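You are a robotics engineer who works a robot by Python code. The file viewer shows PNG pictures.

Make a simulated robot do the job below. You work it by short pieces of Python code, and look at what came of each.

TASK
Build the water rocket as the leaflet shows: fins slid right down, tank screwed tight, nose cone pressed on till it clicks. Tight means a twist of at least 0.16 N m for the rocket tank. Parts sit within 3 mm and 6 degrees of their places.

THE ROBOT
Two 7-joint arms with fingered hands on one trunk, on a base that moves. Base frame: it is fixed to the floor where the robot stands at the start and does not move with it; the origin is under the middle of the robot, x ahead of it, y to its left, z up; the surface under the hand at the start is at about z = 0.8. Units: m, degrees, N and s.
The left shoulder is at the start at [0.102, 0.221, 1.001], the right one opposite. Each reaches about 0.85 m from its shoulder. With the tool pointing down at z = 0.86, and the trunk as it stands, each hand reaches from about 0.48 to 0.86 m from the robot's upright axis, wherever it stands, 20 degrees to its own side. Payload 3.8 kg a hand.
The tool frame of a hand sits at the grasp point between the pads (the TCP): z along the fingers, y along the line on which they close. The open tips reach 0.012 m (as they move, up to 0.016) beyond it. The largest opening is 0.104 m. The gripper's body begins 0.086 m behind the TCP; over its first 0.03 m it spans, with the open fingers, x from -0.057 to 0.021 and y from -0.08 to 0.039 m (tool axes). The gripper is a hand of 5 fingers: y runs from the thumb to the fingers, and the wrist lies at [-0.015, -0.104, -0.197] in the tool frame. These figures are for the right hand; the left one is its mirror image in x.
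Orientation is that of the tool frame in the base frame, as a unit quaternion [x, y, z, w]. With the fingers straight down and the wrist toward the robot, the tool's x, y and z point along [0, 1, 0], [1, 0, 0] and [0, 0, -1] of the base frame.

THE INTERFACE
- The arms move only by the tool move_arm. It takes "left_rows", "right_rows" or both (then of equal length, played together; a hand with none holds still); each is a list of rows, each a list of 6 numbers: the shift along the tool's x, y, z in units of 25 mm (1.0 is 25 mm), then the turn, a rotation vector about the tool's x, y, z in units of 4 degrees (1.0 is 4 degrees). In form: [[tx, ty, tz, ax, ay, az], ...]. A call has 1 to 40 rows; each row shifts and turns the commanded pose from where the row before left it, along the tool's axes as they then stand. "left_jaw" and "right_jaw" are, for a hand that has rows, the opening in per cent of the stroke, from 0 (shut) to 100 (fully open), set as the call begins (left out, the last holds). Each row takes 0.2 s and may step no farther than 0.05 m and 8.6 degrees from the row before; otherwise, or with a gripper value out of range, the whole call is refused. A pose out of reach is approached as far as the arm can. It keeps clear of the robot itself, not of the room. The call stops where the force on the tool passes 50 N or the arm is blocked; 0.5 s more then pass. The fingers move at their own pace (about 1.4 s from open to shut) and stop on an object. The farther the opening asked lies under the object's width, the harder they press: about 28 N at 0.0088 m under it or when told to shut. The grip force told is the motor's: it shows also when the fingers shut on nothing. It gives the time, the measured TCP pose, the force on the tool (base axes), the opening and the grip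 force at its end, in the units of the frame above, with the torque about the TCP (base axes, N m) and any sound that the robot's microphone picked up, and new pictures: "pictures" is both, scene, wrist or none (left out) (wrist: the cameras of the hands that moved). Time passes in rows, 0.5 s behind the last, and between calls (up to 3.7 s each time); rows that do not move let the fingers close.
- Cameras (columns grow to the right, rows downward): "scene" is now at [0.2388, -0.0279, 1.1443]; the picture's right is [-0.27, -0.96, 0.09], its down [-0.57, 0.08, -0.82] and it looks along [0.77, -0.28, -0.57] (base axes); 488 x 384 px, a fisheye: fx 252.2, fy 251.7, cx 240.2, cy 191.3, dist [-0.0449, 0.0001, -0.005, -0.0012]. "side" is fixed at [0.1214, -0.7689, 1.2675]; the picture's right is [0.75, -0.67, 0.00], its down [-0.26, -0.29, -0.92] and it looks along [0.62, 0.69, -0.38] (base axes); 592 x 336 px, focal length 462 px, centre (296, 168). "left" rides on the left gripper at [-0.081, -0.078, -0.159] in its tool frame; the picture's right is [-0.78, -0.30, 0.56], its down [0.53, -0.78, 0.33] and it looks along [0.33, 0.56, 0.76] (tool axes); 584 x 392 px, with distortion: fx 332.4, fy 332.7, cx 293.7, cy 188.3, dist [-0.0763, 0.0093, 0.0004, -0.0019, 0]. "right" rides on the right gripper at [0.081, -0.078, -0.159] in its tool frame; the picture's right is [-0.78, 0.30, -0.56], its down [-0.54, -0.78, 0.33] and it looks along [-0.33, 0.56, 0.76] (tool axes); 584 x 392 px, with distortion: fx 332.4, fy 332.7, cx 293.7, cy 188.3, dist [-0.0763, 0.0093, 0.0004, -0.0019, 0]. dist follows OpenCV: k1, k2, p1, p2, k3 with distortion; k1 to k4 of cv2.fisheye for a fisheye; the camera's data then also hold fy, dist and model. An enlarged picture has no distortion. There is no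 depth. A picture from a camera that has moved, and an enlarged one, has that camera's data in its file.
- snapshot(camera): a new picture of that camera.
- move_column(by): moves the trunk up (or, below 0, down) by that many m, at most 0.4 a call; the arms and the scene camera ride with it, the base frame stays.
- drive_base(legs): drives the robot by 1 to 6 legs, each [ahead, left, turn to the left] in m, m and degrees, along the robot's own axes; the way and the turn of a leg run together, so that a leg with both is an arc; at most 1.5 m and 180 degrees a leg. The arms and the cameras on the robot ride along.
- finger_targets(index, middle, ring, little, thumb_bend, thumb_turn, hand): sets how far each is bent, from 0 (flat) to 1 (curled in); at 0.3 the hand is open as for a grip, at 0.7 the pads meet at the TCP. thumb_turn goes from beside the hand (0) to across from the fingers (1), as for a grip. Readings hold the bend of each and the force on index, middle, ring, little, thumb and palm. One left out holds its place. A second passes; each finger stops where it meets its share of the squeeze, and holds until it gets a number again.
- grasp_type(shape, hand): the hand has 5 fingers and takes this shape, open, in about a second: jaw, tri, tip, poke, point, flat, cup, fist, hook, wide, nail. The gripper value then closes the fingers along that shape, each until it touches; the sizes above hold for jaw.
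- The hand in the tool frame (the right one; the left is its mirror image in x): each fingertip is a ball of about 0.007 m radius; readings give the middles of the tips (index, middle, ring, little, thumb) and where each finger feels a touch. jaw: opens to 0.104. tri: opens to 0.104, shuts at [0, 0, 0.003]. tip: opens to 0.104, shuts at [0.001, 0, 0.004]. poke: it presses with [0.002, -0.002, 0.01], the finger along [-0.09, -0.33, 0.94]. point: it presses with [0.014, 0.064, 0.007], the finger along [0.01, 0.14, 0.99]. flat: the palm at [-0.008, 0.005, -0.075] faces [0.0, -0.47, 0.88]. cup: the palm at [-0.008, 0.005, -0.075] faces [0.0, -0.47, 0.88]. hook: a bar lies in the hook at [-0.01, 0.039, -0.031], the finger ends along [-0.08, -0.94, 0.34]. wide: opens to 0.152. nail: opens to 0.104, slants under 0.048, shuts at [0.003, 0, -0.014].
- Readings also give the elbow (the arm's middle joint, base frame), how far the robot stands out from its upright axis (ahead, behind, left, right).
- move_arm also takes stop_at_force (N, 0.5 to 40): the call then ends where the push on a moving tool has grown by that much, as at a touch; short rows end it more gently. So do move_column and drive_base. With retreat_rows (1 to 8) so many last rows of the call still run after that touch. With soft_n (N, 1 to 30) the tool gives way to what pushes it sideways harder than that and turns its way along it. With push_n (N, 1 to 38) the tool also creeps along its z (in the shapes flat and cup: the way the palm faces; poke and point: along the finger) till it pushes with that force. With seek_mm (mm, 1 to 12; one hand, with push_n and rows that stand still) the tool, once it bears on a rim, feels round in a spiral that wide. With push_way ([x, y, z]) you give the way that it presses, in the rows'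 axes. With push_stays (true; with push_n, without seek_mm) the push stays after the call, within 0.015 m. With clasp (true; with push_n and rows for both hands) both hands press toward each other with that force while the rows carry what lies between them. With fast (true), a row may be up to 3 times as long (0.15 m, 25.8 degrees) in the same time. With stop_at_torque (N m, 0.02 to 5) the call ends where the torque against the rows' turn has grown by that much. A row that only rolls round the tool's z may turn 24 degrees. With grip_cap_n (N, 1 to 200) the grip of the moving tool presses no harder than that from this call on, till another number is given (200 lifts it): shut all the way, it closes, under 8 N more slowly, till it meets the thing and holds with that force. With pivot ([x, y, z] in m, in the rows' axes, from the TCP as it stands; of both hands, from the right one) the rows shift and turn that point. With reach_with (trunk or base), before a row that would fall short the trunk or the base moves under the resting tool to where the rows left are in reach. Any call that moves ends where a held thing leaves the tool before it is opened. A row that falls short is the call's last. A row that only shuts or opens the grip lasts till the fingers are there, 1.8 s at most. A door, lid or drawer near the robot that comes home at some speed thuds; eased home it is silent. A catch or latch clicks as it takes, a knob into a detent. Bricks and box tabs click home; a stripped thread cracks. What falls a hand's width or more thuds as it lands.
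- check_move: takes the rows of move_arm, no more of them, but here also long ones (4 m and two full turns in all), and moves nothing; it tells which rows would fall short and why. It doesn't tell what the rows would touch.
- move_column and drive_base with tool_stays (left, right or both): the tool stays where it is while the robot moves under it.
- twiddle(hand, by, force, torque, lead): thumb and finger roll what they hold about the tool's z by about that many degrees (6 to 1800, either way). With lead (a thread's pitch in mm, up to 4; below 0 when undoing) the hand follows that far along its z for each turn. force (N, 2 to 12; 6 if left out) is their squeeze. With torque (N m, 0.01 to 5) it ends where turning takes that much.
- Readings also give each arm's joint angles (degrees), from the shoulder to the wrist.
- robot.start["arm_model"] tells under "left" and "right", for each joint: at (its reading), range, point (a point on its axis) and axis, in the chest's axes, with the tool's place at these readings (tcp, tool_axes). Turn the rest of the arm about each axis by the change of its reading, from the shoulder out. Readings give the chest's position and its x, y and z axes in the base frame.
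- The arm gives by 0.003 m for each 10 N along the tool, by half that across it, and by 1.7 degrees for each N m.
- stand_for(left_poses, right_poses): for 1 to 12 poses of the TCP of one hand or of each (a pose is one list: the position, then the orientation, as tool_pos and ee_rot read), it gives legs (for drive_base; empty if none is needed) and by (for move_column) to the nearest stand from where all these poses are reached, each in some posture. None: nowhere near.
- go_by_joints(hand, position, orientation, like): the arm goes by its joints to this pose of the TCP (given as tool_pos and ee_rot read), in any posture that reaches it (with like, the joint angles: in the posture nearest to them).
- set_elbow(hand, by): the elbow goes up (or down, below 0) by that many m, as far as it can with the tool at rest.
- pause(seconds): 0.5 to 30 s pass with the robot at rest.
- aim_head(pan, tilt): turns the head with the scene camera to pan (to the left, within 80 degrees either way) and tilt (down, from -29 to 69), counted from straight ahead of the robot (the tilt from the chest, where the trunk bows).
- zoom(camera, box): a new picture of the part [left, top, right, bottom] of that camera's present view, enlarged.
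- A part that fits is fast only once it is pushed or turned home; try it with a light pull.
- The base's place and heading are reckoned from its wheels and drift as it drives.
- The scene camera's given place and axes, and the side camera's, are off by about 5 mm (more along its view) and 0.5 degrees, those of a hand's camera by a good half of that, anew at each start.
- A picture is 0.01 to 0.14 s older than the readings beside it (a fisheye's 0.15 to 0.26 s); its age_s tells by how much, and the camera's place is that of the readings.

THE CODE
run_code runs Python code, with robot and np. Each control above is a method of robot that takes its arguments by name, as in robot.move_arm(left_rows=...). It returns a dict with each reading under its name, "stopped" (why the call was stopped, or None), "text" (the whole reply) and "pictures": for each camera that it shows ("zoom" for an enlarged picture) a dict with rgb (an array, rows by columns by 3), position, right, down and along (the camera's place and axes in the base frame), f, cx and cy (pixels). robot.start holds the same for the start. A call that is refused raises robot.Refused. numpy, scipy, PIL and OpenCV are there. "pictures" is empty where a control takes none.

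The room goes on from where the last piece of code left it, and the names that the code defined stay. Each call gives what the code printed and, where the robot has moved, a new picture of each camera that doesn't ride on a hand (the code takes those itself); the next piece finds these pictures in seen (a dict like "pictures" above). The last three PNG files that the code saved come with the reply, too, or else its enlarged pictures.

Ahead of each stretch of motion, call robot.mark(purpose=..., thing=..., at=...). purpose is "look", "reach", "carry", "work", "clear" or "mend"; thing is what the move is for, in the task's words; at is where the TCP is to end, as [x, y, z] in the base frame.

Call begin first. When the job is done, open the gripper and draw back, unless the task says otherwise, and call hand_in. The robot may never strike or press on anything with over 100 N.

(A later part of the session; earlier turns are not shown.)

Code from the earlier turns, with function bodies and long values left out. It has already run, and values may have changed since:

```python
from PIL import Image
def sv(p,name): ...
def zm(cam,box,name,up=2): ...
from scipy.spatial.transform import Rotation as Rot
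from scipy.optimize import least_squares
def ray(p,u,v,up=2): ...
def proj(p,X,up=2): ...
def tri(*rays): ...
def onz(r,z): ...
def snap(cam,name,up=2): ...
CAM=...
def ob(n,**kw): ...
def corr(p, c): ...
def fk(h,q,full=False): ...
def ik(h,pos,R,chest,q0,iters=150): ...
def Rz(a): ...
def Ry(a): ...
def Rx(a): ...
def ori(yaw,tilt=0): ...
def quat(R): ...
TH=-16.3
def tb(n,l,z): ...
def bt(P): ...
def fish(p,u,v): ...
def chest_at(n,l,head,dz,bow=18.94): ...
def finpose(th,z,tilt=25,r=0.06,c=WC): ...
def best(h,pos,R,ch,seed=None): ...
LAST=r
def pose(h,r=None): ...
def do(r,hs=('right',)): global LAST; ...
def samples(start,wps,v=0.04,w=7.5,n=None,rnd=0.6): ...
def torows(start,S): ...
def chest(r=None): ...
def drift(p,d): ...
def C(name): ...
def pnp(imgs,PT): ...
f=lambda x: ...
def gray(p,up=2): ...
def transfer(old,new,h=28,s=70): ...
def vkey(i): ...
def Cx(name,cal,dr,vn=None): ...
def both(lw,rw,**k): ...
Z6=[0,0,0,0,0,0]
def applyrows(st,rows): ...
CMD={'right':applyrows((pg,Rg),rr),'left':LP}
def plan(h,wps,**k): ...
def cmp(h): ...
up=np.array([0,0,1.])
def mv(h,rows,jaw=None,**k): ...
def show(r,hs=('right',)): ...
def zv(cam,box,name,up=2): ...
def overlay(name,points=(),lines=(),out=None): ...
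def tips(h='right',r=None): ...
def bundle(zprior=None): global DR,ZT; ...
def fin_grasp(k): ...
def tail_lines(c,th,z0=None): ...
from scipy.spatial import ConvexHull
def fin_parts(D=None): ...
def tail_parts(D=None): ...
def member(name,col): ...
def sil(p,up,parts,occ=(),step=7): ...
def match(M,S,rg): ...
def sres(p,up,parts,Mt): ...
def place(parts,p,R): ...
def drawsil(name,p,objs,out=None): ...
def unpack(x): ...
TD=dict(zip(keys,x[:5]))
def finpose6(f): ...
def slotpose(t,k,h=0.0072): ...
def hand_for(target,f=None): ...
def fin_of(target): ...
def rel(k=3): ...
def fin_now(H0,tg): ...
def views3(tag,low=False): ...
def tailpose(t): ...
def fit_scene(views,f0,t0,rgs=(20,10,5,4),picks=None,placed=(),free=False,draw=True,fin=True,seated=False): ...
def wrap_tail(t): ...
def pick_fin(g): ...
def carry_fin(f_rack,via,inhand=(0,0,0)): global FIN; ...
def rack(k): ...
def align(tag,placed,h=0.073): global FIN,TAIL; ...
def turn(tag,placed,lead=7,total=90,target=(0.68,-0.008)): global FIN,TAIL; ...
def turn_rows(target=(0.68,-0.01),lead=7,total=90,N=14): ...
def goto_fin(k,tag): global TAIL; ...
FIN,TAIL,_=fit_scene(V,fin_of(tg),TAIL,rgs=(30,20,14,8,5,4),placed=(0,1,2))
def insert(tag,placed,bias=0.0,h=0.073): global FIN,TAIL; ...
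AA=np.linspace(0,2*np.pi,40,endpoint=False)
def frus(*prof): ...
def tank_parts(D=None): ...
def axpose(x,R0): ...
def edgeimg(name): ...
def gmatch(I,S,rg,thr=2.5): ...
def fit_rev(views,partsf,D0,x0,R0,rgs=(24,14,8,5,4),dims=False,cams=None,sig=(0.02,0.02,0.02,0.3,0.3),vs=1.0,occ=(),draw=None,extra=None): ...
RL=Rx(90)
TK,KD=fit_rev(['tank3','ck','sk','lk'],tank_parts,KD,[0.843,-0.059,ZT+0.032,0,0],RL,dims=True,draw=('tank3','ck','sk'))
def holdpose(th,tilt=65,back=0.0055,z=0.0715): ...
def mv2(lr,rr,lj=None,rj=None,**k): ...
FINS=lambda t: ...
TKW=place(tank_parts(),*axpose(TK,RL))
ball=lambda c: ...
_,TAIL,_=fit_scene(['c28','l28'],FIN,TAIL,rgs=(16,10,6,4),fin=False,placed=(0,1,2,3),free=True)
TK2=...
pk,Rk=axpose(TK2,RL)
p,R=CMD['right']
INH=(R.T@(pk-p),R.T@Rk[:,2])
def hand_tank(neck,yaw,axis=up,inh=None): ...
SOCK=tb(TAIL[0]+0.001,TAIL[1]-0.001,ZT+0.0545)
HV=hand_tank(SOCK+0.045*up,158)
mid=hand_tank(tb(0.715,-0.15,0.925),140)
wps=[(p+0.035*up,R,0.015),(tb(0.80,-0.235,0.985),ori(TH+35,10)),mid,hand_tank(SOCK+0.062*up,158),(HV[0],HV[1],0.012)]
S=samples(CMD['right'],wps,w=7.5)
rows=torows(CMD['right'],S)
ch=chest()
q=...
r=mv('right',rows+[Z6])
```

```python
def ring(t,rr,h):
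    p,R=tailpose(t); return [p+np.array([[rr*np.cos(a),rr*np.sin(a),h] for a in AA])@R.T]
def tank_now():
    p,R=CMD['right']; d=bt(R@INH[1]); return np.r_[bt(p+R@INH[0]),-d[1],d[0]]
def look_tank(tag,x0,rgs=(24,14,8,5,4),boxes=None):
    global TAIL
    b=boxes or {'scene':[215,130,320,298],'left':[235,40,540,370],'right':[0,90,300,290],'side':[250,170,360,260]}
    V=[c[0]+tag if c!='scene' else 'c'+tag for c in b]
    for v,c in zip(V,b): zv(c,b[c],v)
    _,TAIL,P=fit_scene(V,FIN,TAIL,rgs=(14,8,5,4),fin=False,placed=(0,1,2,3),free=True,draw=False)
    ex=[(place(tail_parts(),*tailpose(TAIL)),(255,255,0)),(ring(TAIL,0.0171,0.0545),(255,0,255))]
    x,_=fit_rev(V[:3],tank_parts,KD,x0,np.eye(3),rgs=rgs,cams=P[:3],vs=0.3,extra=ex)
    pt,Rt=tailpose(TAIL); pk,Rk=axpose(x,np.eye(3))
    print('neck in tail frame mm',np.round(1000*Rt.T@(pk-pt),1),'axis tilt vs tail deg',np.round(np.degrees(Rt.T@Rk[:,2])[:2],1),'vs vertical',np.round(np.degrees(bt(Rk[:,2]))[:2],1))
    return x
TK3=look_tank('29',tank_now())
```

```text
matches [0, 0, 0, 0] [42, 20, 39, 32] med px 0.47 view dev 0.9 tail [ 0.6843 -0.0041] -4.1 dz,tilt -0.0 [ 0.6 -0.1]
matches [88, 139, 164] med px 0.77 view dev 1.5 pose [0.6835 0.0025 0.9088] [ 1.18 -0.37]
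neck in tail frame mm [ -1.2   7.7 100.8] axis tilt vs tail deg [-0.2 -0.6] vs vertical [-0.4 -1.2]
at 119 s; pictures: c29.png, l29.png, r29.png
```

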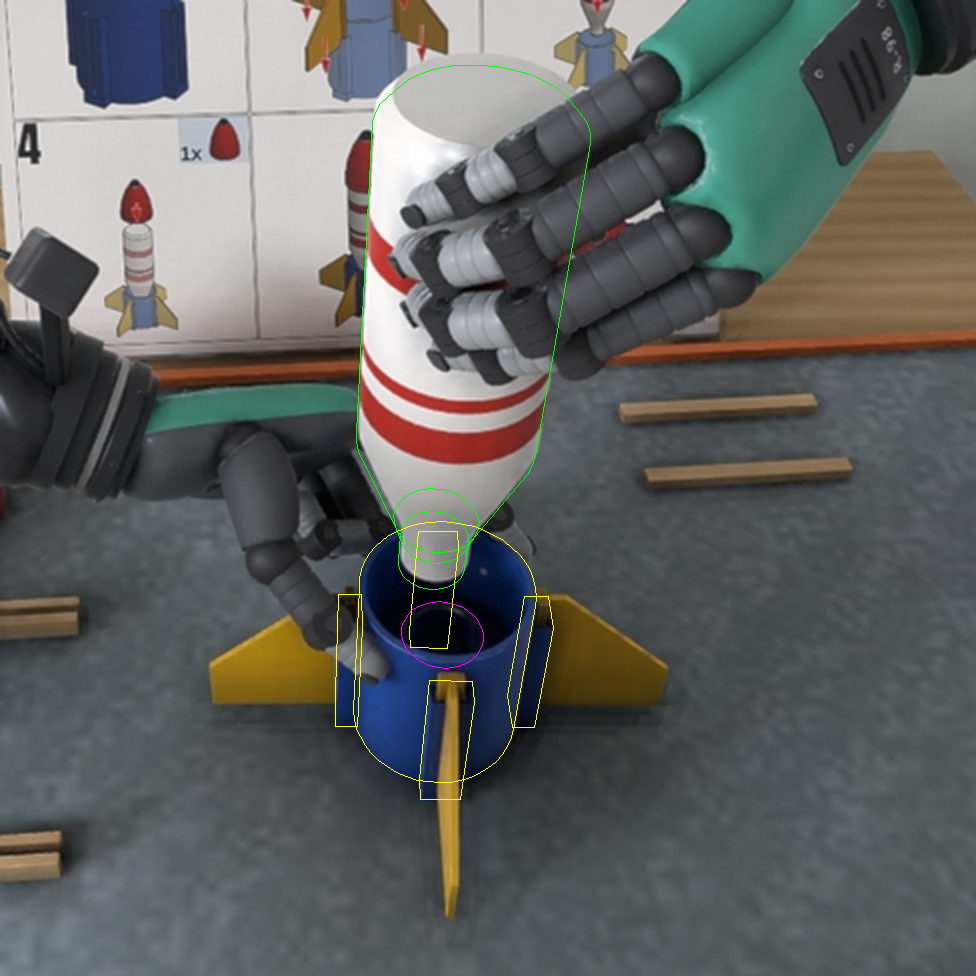

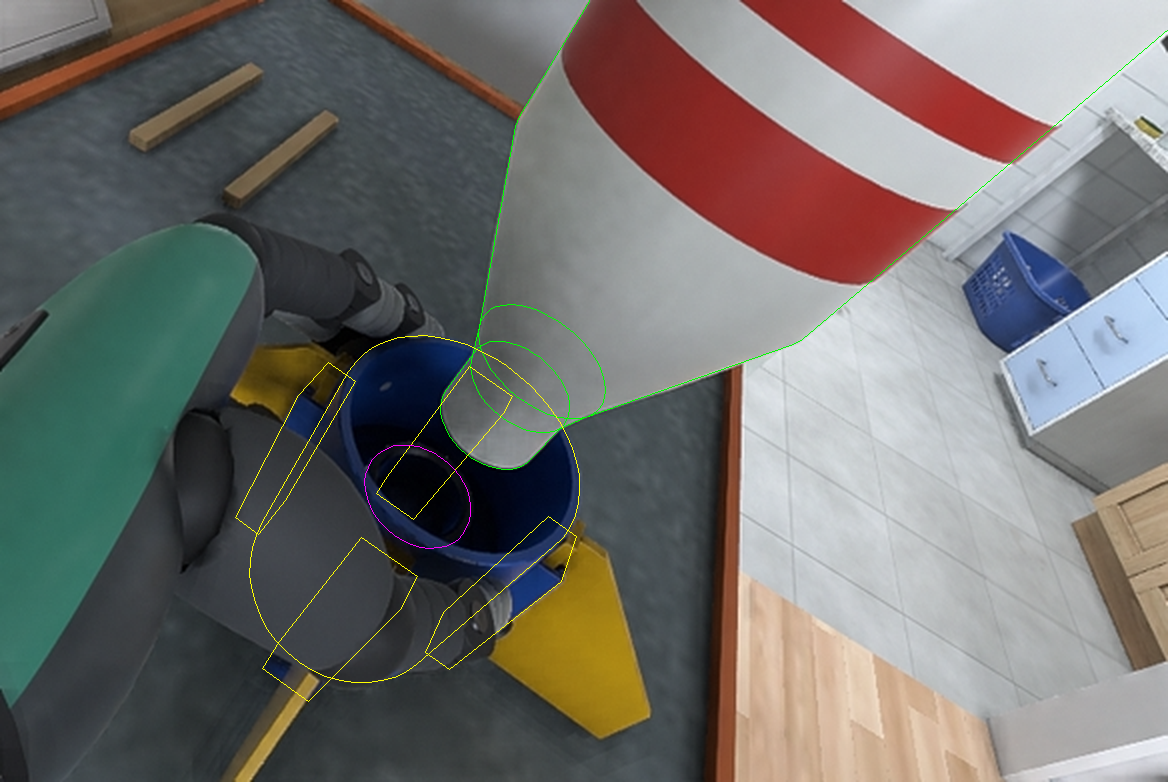

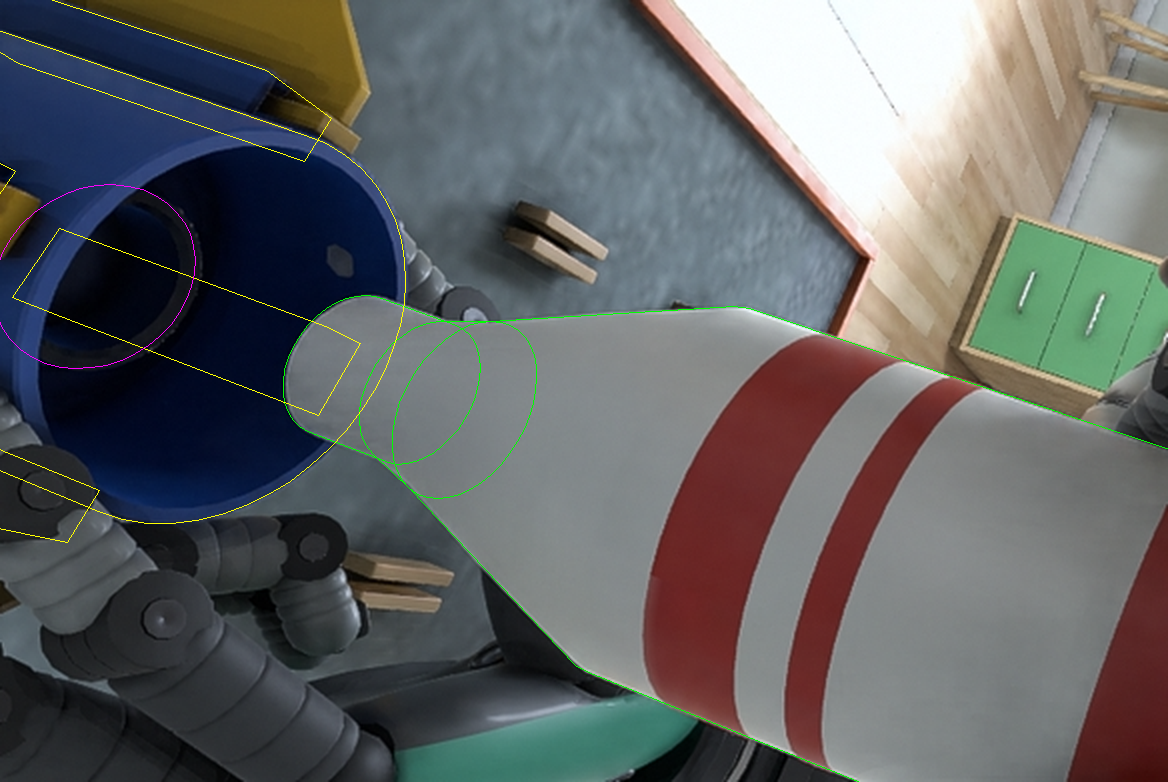

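```python
def circ_samples(p,up_,pts,occ,within=None):
    u=proj(p,pts,up_); c=u.mean(0); out=[]; HO=[ConvexHull(proj(p,V,up_)) for V in occ]
    W=ConvexHull(proj(p,within,up_)) if within is not None else None
    for i in range(len(u)):
        j=(i+1)%len(u); e=u[j]-u[i]; nrm=np.array([e[1],-e[0]])/np.linalg.norm(e); x=(u[i]+u[j])/2
        if nrm@(x-c)<0: nrm=-nrm
        if any((h.equations[:,:2]@x+h.equations[:,2]).max()<6 for h in HO): continue
        if W is not None and (W.equations[:,:2]@x+W.equations[:,2]).max()>-6: continue
        out.append((0,i,j,0.5,x,nrm))
    return out
A2=np.linspace(0,2*np.pi,64,endpoint=False)
circ=lambda rr,h:np.array([[rr*np.cos(a),rr*np.sin(a),h] for a in A2])
RIN=0.0330
def joint(V,t0,k0,rgs=(14,10,6,4),draw=None,tsig=(0.01,0.01,0.2,0.001,0.02,0.02),cone=None):
    nv=len(V); x=np.r_[t0,k0,np.zeros(6*nv),RIN,cone if cone is not None else np.zeros(5)]; xi=x.copy(); CV=[C(v) for v in V]
    I=[edgeimg(v) for v in V]; MB=[member(v,'b') for v in V]; TP_=tail_parts(); KP_=tank_parts(); NP_=cone_parts() if cone is not None else []
    sg=np.concatenate([np.array([0.0012]*3+[0.003]*3)*(0.6 if CAM[v]=='side' else 1) for v in V])
    def un(x):
        tp=tailpose(x[:6]); return [corr(c,x[11+6*i:17+6*i]) for i,c in enumerate(CV)],place(TP_,*tp),place(KP_,*axpose(x[6:11],np.eye(3))),place([circ(x[-6],TD['H']-0.0003)],*tp),place(NP_,*axpose(x[-5:],np.eye(3)))
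    def pri(x): return np.r_[x[11:-6]/sg,(x[:6]-np.r_[xi[:3],0,0,0])/np.array(tsig),(x[6:11]-xi[6:11])/np.array([.02]*3+[.3]*2),(x[-6]-RIN)/0.0004,(x[-5:]-xi[-5:])/np.array([.02]*3+[.3]*2)]
    for rg in rgs:
        P,T,K,Ci,N=un(x); FO=[F for k in range(4) for F in place(fin_parts()[1:],*slotpose(x[:6],k,0.0078))]
        Mb=[match(m,sil(p,2,T,occ=K+FO,step=8),rg) for p,m in zip(P,MB)]
        Mk=[gmatch(im,sil(p,2,K,occ=(T if x[8]<ZT+0.085 else [])+N,step=10),rg) for p,im in zip(P,I)]
        Mc=[gmatch(im,circ_samples(p,2,Ci[0],K),min(rg,5),thr=1.5) for p,im in zip(P,I)]
        Mn=[match(member(v,'r'),sil(p,2,N,step=8),rg) if N else [] for p,v in zip(P,V)]; c=max(1.5,rg/4)
        def res(x):
            P,T,K,Ci,N=un(x); e=np.concatenate([sres(p,2,O,m) for O,M in ((T,Mb),(K,Mk),(Ci,Mc),(N,Mn)) for p,m in zip(P,M)])
            return np.r_[np.sign(e)*c*np.sqrt(np.log1p((e/c)**2))/3,pri(x)]
        s=least_squares(res,x,x_scale=0.001,max_nfev=15); x=s.x
    P,T,K,Ci,N=un(x); pt,Rt=tailpose(x[:6]); pk,Rk=axpose(x[6:11],np.eye(3))
    print('matches',[[len(m) for m in M] for M in (Mb,Mk,Mc,Mn)],'med px',round(3*np.median(np.abs(s.fun)),2),'dev',np.round(np.abs(x[11:-6]/sg).reshape(-1,6).max(1),1),'rin',round(x[-6],4))
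    print('tail',np.round(x[:2],4),round(np.degrees(x[2]),1),'dz',round(x[3]*1000,1),'tilt',np.round(np.degrees(x[4:6]),1),' neck',np.round(x[6:9],4))
    print('neck in tail frame mm',np.round(1000*Rt.T@(pk-pt),1),'axis vs tail',np.round(np.degrees(Rt.T@Rk[:,2])[:2],1),'vs vertical',np.round(np.degrees(bt(Rk[:,2]))[:2],1))
    if N:
        pn,Rn=axpose(x[-5:],np.eye(3)); print('cone',np.round(x[-5:-2],4),'in tank frame mm',np.round(1000*(Rz(TH)@np.eye(3)).T@(Rk@np.eye(3))@(Rk.T@(pn-pk)-[0,0,0]),1),np.round(1000*Rk.T@(pn-pk),1),'axis vs tank',np.round(np.degrees(Rk.T@Rn[:,2])[:2],1))
    for v,p in zip(V,P):
        if draw is None or v in draw: drawsil(v,p,[(T,(255,255,0)),(Ci,(255,255,0)),(K,(0,255,0)),(ring(x[:6],0.0171,0.0545),(255,0,255)),(N,(0,255,255))])
    return x[:6],x[6:11],x[-5:]
TAIL,TK3,_=joint(['c29','l29','r29','s29'],TAIL,TK3,draw=('c29','l29','r29'))
```

```text
matches [[43, 19, 49, 43], [81, 129, 151, 28], [51, 51, 53, 48], [0, 0, 0, 0]] med px 0.61 dev [0.6 1.1 0.8 0.3] rin 0.0329
tail [ 0.684  -0.0048] -3.9 dz 0.5 tilt [ 0.1 -0. ]  neck [0.6835 0.0022 0.9088]
neck in tail frame mm [ -1.    7.2 100.2] axis vs tail [-0.3 -1. ] vs vertical [-0.4 -1.1]
at 119 s; pictures: c29.png, l29.png, r29.png
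```

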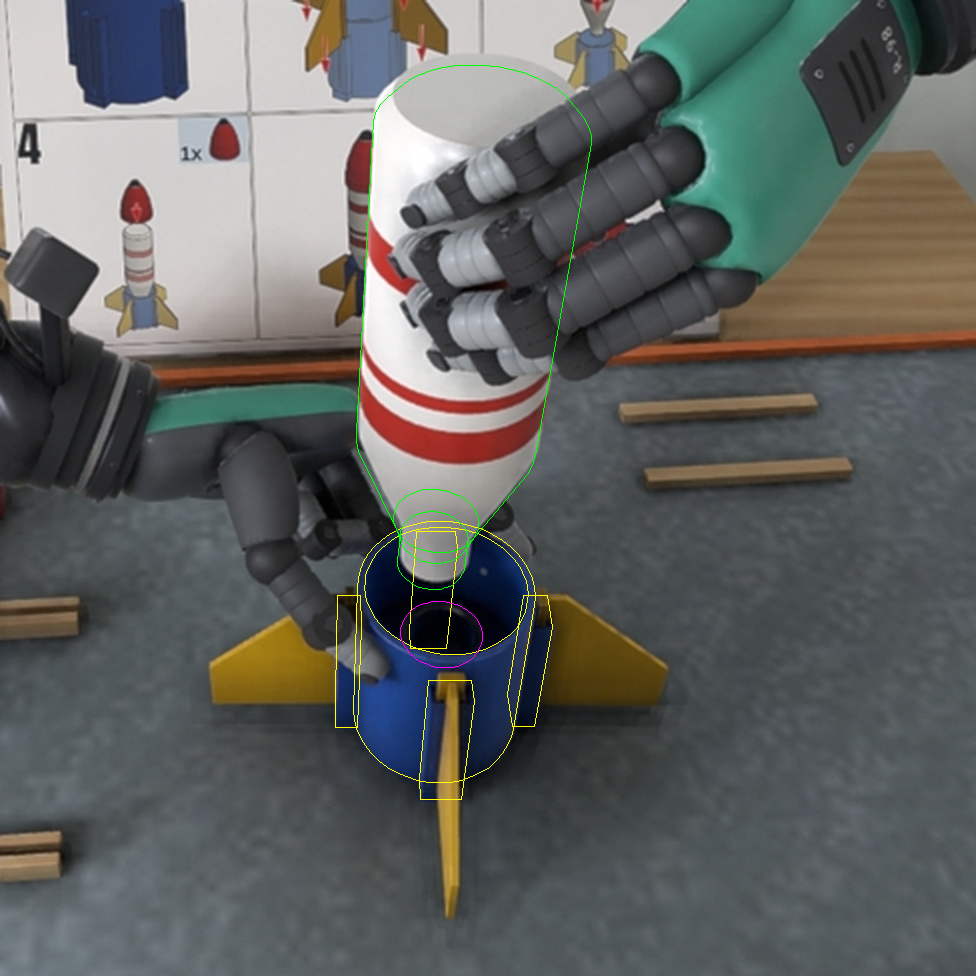

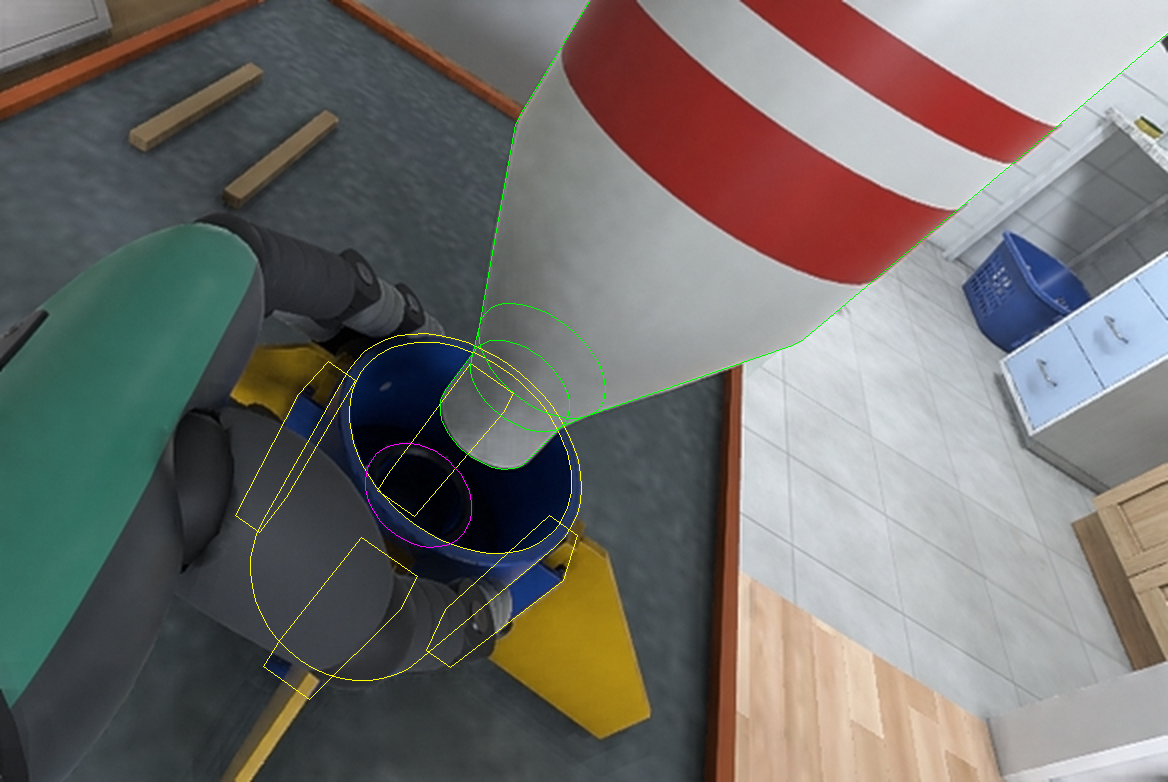

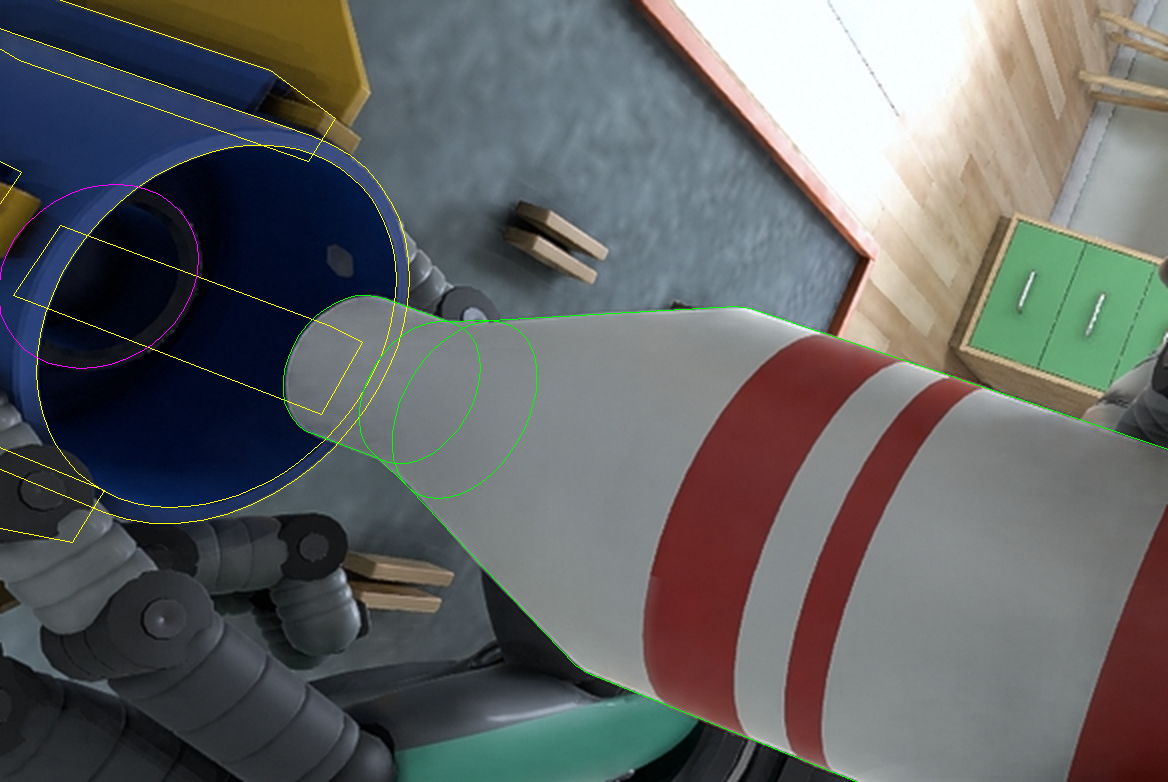

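```python
def set_inh(x):
    global INH
    pk,Rk=axpose(x,np.eye(3)); p,R=CMD['right']; INH=(R.T@(pk-p),R.T@Rk[:,2])
def place_tank(h,dyaw=0,dxy=(0,0)):
    p,R=CMD['right']; pt,Rt=tailpose(TAIL); w=np.cross(R@INH[1],up); R2=Rz(dyaw)@Rot.from_rotvec(w).as_matrix()@R
    return pt+Rt@np.array([0,0,h])+tb(*dxy,0)-R2@INH[0],R2
set_inh(TK3)
H1=place_tank(0.085); H2=place_tank(0.0615)
r=mv('right',plan('right',[(H1[0],H1[1],0.008),(H2[0],H2[1],0.008)])+[Z6]); print(r['left_wrist_force'])
def views4(tag):
    b={'scene':[220,145,310,290],'left':[235,100,470,330],'right':[0,110,230,290],'side':[250,150,360,260]}
    V=['c'+tag,'l'+tag,'r'+tag,'s'+tag]
    for v,c in zip(V,b): zv(c,b[c],v)
    return V
V=views4('30'); TAIL,TK3,_=joint(V,TAIL,tank_now(),draw=V[:3])
```

```text
t 121.1 stopped None
right pos(table) [ 0.6818 -0.0103  1.0181] y-axis [-0.926  0.372 -0.065] z-axis [ 0.345  0.763 -0.546]
  F [0.3 0.7 0.2] T [-0.02 -0.01  0.02] w 0.057 grip 15.9 ff [7.0, 5.5, 2.7, 0.7, 16.0, 0.0] q [  64.   51.  -50.   94.  129.  -83. -142.]
  read-cmd mm [ 0.8 -0.3 -0. ] deg [-0.11 -0.29 -0.01]
[0.2, 0.2, -0.2]
matches [[37, 22, 17, 29], [78, 96, 24, 9], [43, 42, 27, 29], [0, 0, 0, 0]] med px 0.63 dev [0.6 1.3 0.9 0.3] rin 0.033
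tail [ 0.6836 -0.0052] -3.7 dz 0.4 tilt [0.4 0.4]  neck [ 0.6852 -0.0063  0.8701]
neck in tail frame mm [ 1.2 -0.6 61.8] axis vs tail [-0.5  0.5] vs vertical [-0.1  0.2]
at 121 s; pictures: scene, side, c30.png, l30.png, r30.png
```

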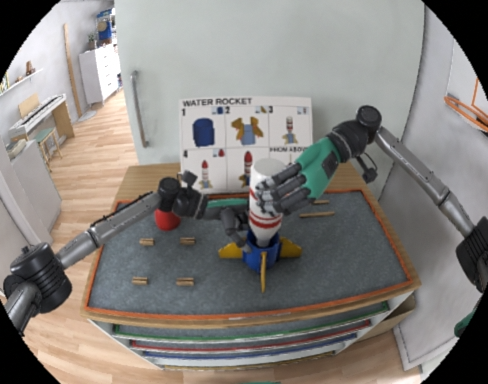

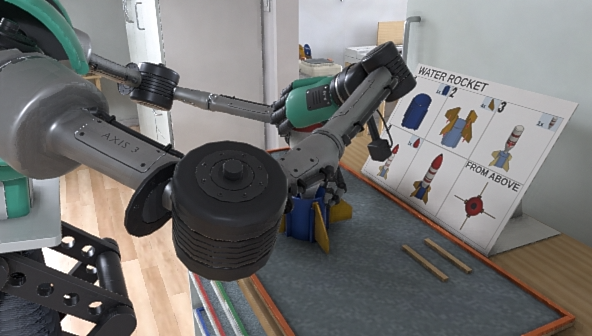

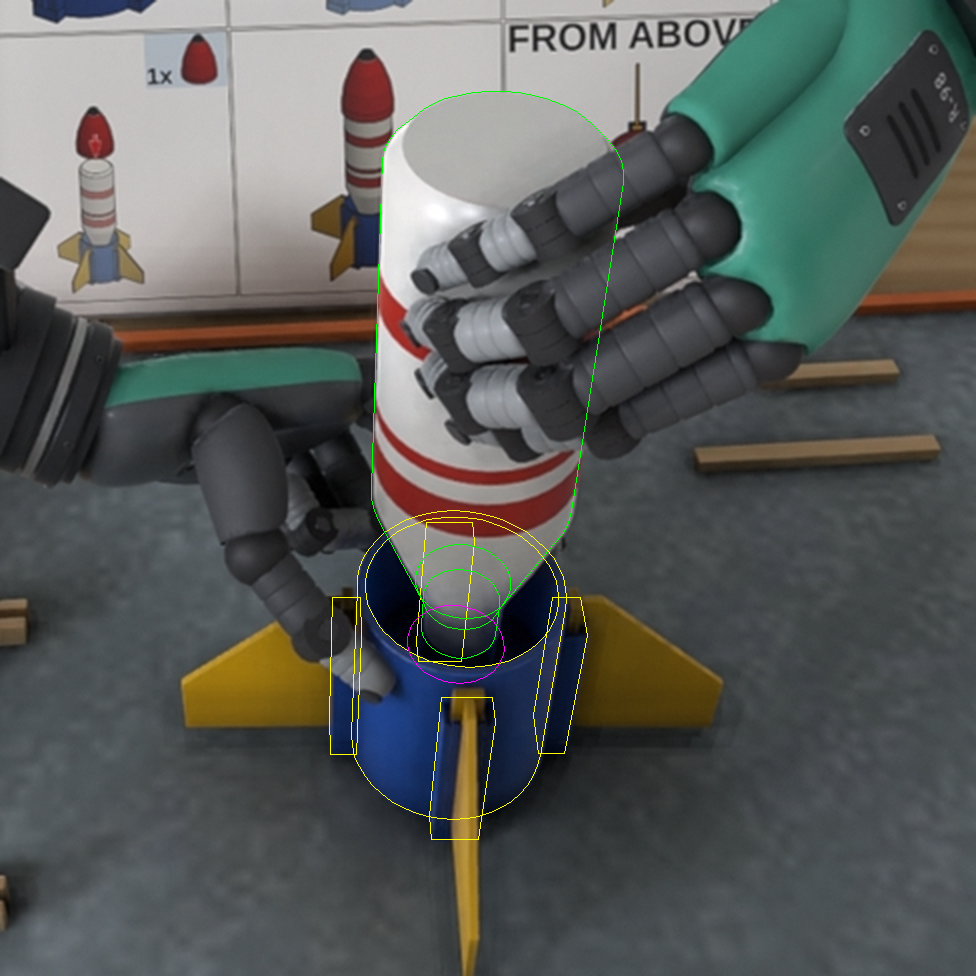

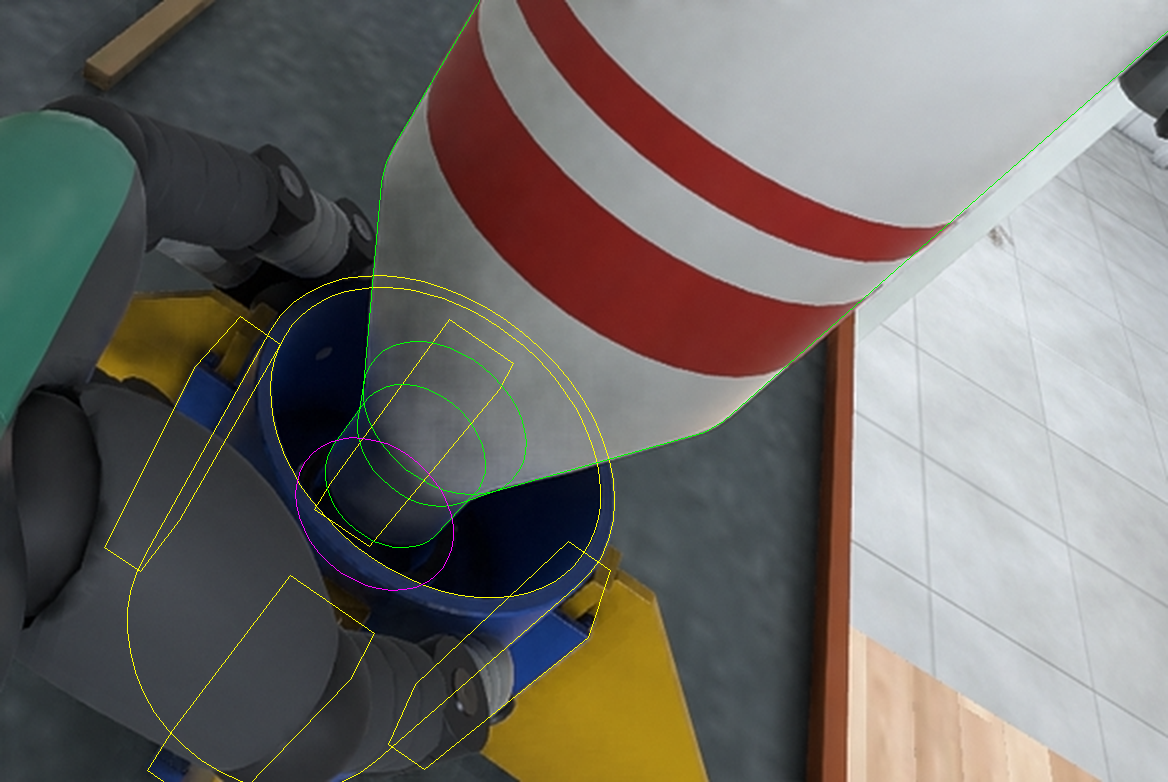

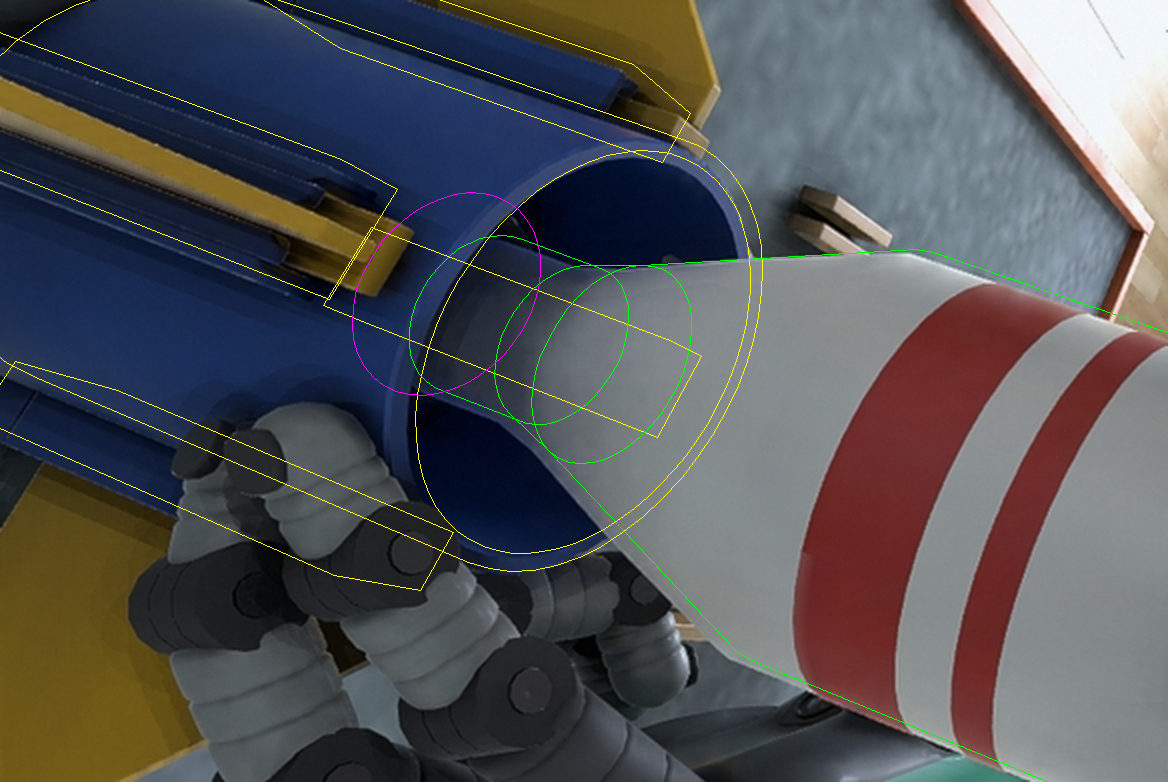

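```python
TAIL,TK3,_=joint(V,TAIL,TK3,rgs=(26,18,12,6,4),draw=('r30',))
set_inh(TK3)
p,R=CMD['right']; H=place_tank(0.0585); H=(np.r_[(p[:2]+H[0][:2])/2,H[0][2]],R)
robot.mark(purpose='work',thing='rocket tank',at=list(H[0]-0.008*up))
z0=pose('right')[0][2]
r=mv('right',torows(CMD['right'],[(H[0]-0.002*i*up,R) for i in range(0,9)]),stop_at_force=4); print(r['left_wrist_force'],'neck height now',1000*(bt(CMD['right'][0]+R@INH[0])[2]-ZT))
```

```text
matches [[38, 22, 44, 28], [76, 96, 86, 13], [42, 42, 35, 29], [0, 0, 0, 0]] med px 0.65 dev [0.7 0.9 1.3 0.3] rin 0.0329
tail [ 0.6841 -0.0047] -3.8 dz 0.3 tilt [0.1 0.1]  neck [ 0.6852 -0.0062  0.8693]
neck in tail frame mm [ 1.  -1.3 61.1] axis vs tail [-0.2  0.5] vs vertical [-0.   0.4]
t 123.1 stopped stopped in row 8 (right hand): the force on the tool changed by as much as was asked; the commanded pose now lies on the row's line, as far along as the tool got
right pos(table) [ 0.6804 -0.0096  1.0084] y-axis [-0.926  0.372 -0.065] z-axis [ 0.345  0.763 -0.546]
  F [ 0.3 -0.3  0.9] T [0.03 0.03 0.  ] w 0.057 grip 16.7 ff [7.3, 5.1, 2.4, 1.0, 15.9, 0.0] q [  63.   51.  -52.   94.  129.  -82. -143.]
  read-cmd mm [-0.3  0.1 -0. ] deg [-0.11 -0.29 -0.01]
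[-0.2, -0.9, -0.9] neck height now 51.63626194045723
at 123 s; pictures: scene, side, r30.png
```

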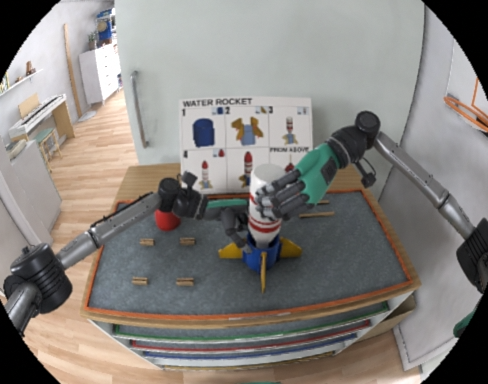

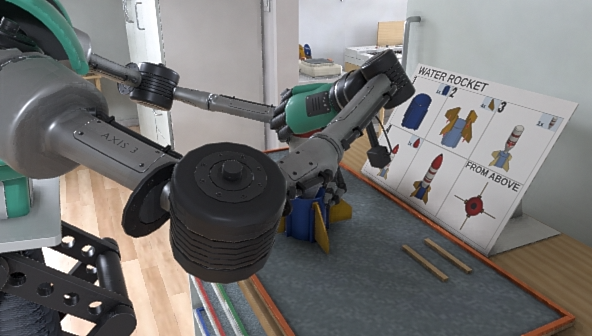

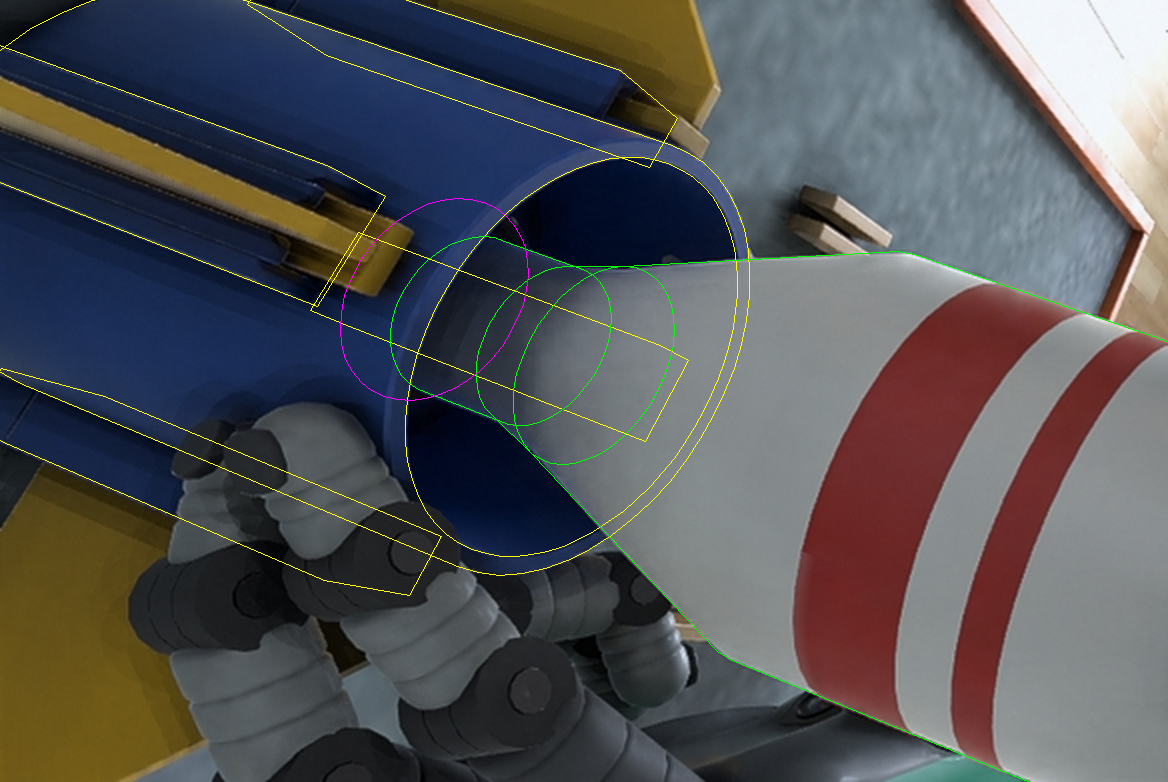

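```python
V=views4('31'); TAIL,TK3,_=joint(V,TAIL,tank_now(),rgs=(22,14,10,6,4),draw=('c31',))
def bright(cam,box,name,gam=0.5):
    p=zv(cam,box,name); a=(255*(np.asarray(p['rgb'])/255.)**gam).astype('uint8'); im=Image.fromarray(a); im.resize((im.width*2,im.height*2),Image.LANCZOS).save(name+'.png')
bright('left',[255,200,355,290],'lb'); bright('scene',[243,222,283,262],'cb')
```

```text
matches [[35, 13, 74, 27], [72, 100, 79, 10], [30, 31, 33, 27], [0, 0, 0, 0]] med px 0.59 dev [0.7 1.2 1.3 0.2] rin 0.0329
tail [ 0.6834 -0.0047] -3.5 dz -0.3 tilt [0.2 0.2]  neck [ 0.6834 -0.005   0.859 ]
neck in tail frame mm [-0.2 -0.  51.3] axis vs tail [0.1 0.1] vs vertical [ 0.3 -0.1]
at 123 s; pictures: c31.png, lb.png, cb.png
```

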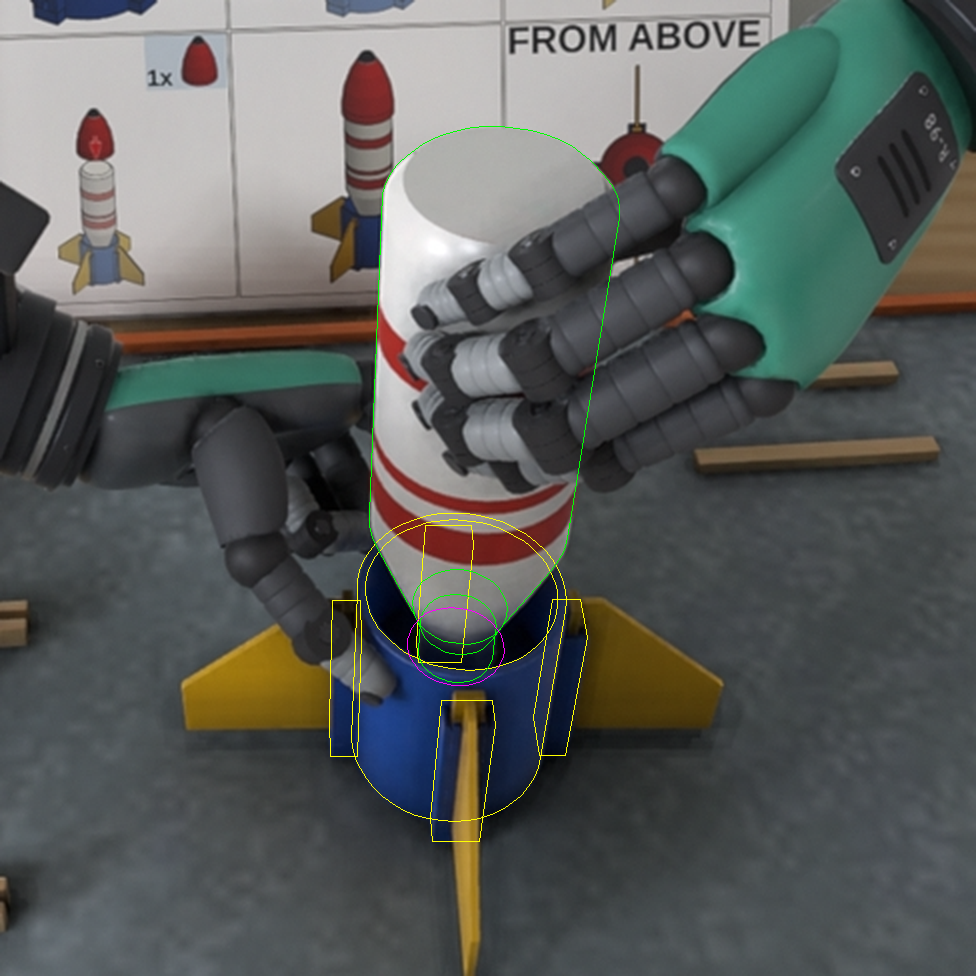

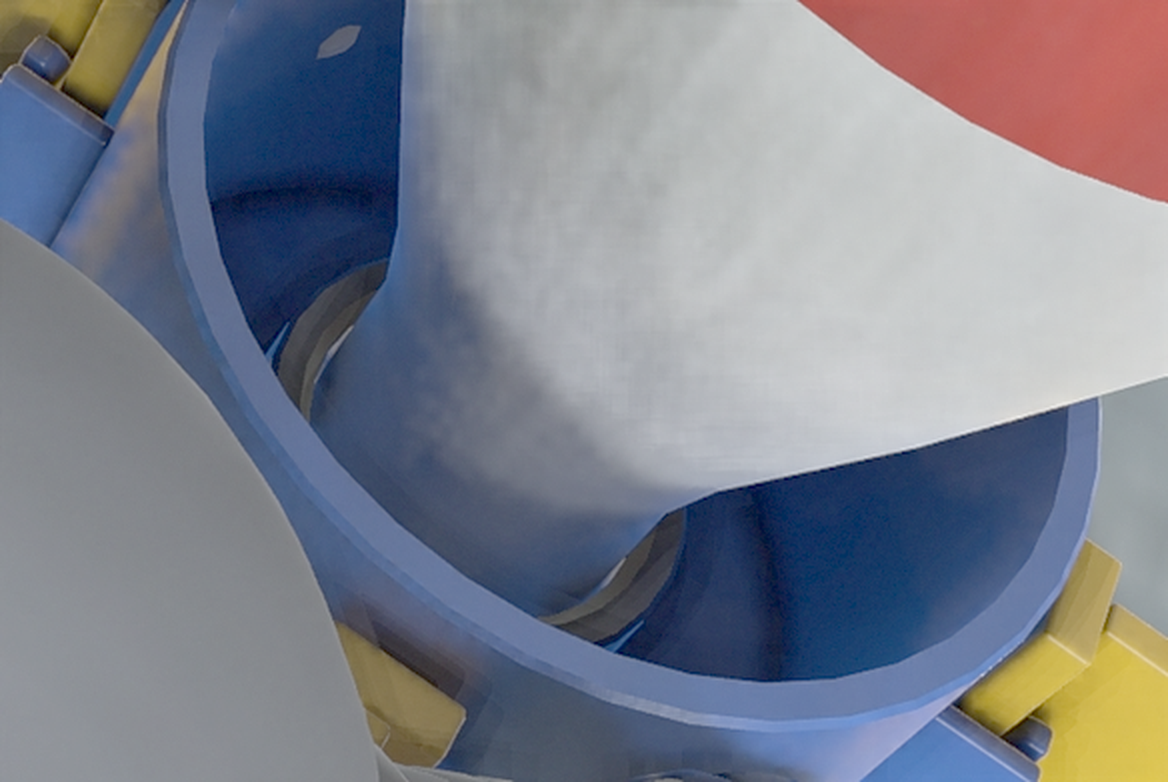

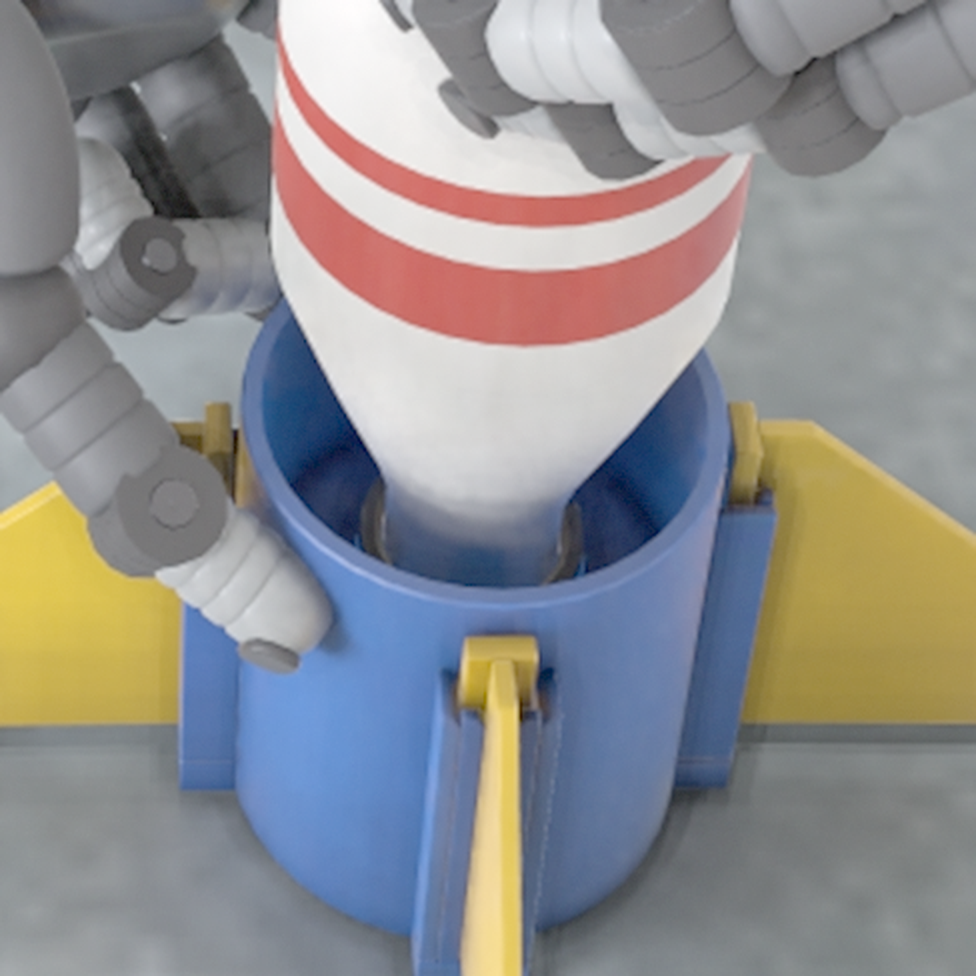

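```python
set_inh(TK3)
AX=axpose(TK3,np.eye(3))[0]+tb(0.0003,0,0)
def arc(st,c,angs,dz=0):
    p,R=st; c=np.r_[c[:2],0]; return [(c+Rz(a)@(p-c)+up*dz*abs(a)/360,Rz(a)@R) for a in angs]
angs=-np.cumsum([2,4]+[6]*12+[4,2]); S=arc(CMD['right'],AX,angs); rows=torows(CMD['right'],S)
c=robot.check_move(right_rows=rows)['text'].split('\n')[0]; print(c,angs[-1])
q=np.array(LAST['right_joint angles'])
for pp,RR in S[::3]: q,e,m=ik('right',pp,RR,chest(),q,30); print(round(m),np.round(q))
```

```text
every row is in reach -84
30 [  55.   47.  -41.   96.  122.  -85. -138.]
35 [  45.   52.  -32.  109.  113.  -70. -124.]
22 [  38.   58.  -30.  122.   99.  -53. -103.]
11 [ 38.  61. -35. 133.  69. -45. -68.]
5 [ 38.  52. -38. 139.  36. -59. -38.]
4 [ 40.  44. -43. 140.  20. -73. -27.]
at 123 s; pictures: scene, side
```

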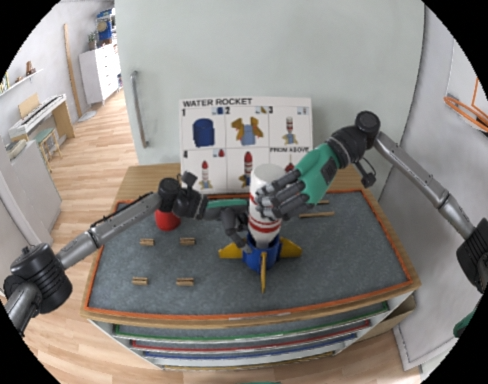

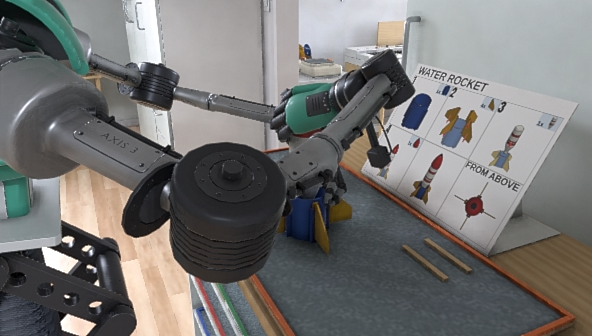

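```python
robot.mark(purpose='work',thing='rocket tank',at=list(S[-1][0]))
R=CMD['right'][1]
r=mv('right',rows,push_n=4,push_way=[float(a) for a in R.T@(-up)],stop_at_torque=0.15)
print(r['left_wrist_force'],r['left_wrist_torque'],r['right_fingertips'])
CMD['right']=(np.r_[CMD['right'][0][:2],pose('right')[0][2]],CMD['right'][1])
V=views4('32'); TAIL,TK3,_=joint(V,TAIL,TK3,rgs=(22,14,10,6,4),draw=V[1:])
```

```text
t 126.7 stopped None
right pos(table) [ 0.678  -0.0026  1.007 ] y-axis [ 0.27   0.961 -0.059] z-axis [ 0.797 -0.258 -0.546]
  F [ 1.2 -0.2  3.9] T [-0.    0.01  0.08] w 0.0567 grip 15.5 ff [7.3, 5.3, 2.9, 1.2, 16.4, 0.1] q [ 52.  52. -56. 140.  22. -68. -17.]
  read-cmd mm [-0.6 -0.2 -1.4] deg [ 0.03 -0.04  0.16]
[-1.7, 1.6, 0.0] [-0.11, -0.04, -0.05] [[0.0063, 0.0348, 0.0041], [-0.0113, 0.0334, 0.004], [-0.0279, 0.0329, -0.0003], [-0.0432, 0.0319, -0.0121], [-0.0002, -0.0393, 0.0021]]
matches [[33, 19, 54, 34], [43, 81, 75, 44], [32, 22, 35, 34], [0, 0, 0, 0]] med px 0.79 dev [0.3 1.8 1.5 0.3] rin 0.0341
tail [ 0.6832 -0.0056] -4.5 dz -0.5 tilt [-0.9 -0. ]  neck [ 0.6831 -0.0057  0.8583]
neck in tail frame mm [-0.1 -0.9 50.8] axis vs tail [ 0.3 -0.9] vs vertical [ 0.2 -0. ]
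at 127 s; pictures: scene, side, l32.png, r32.png, s32.png
```

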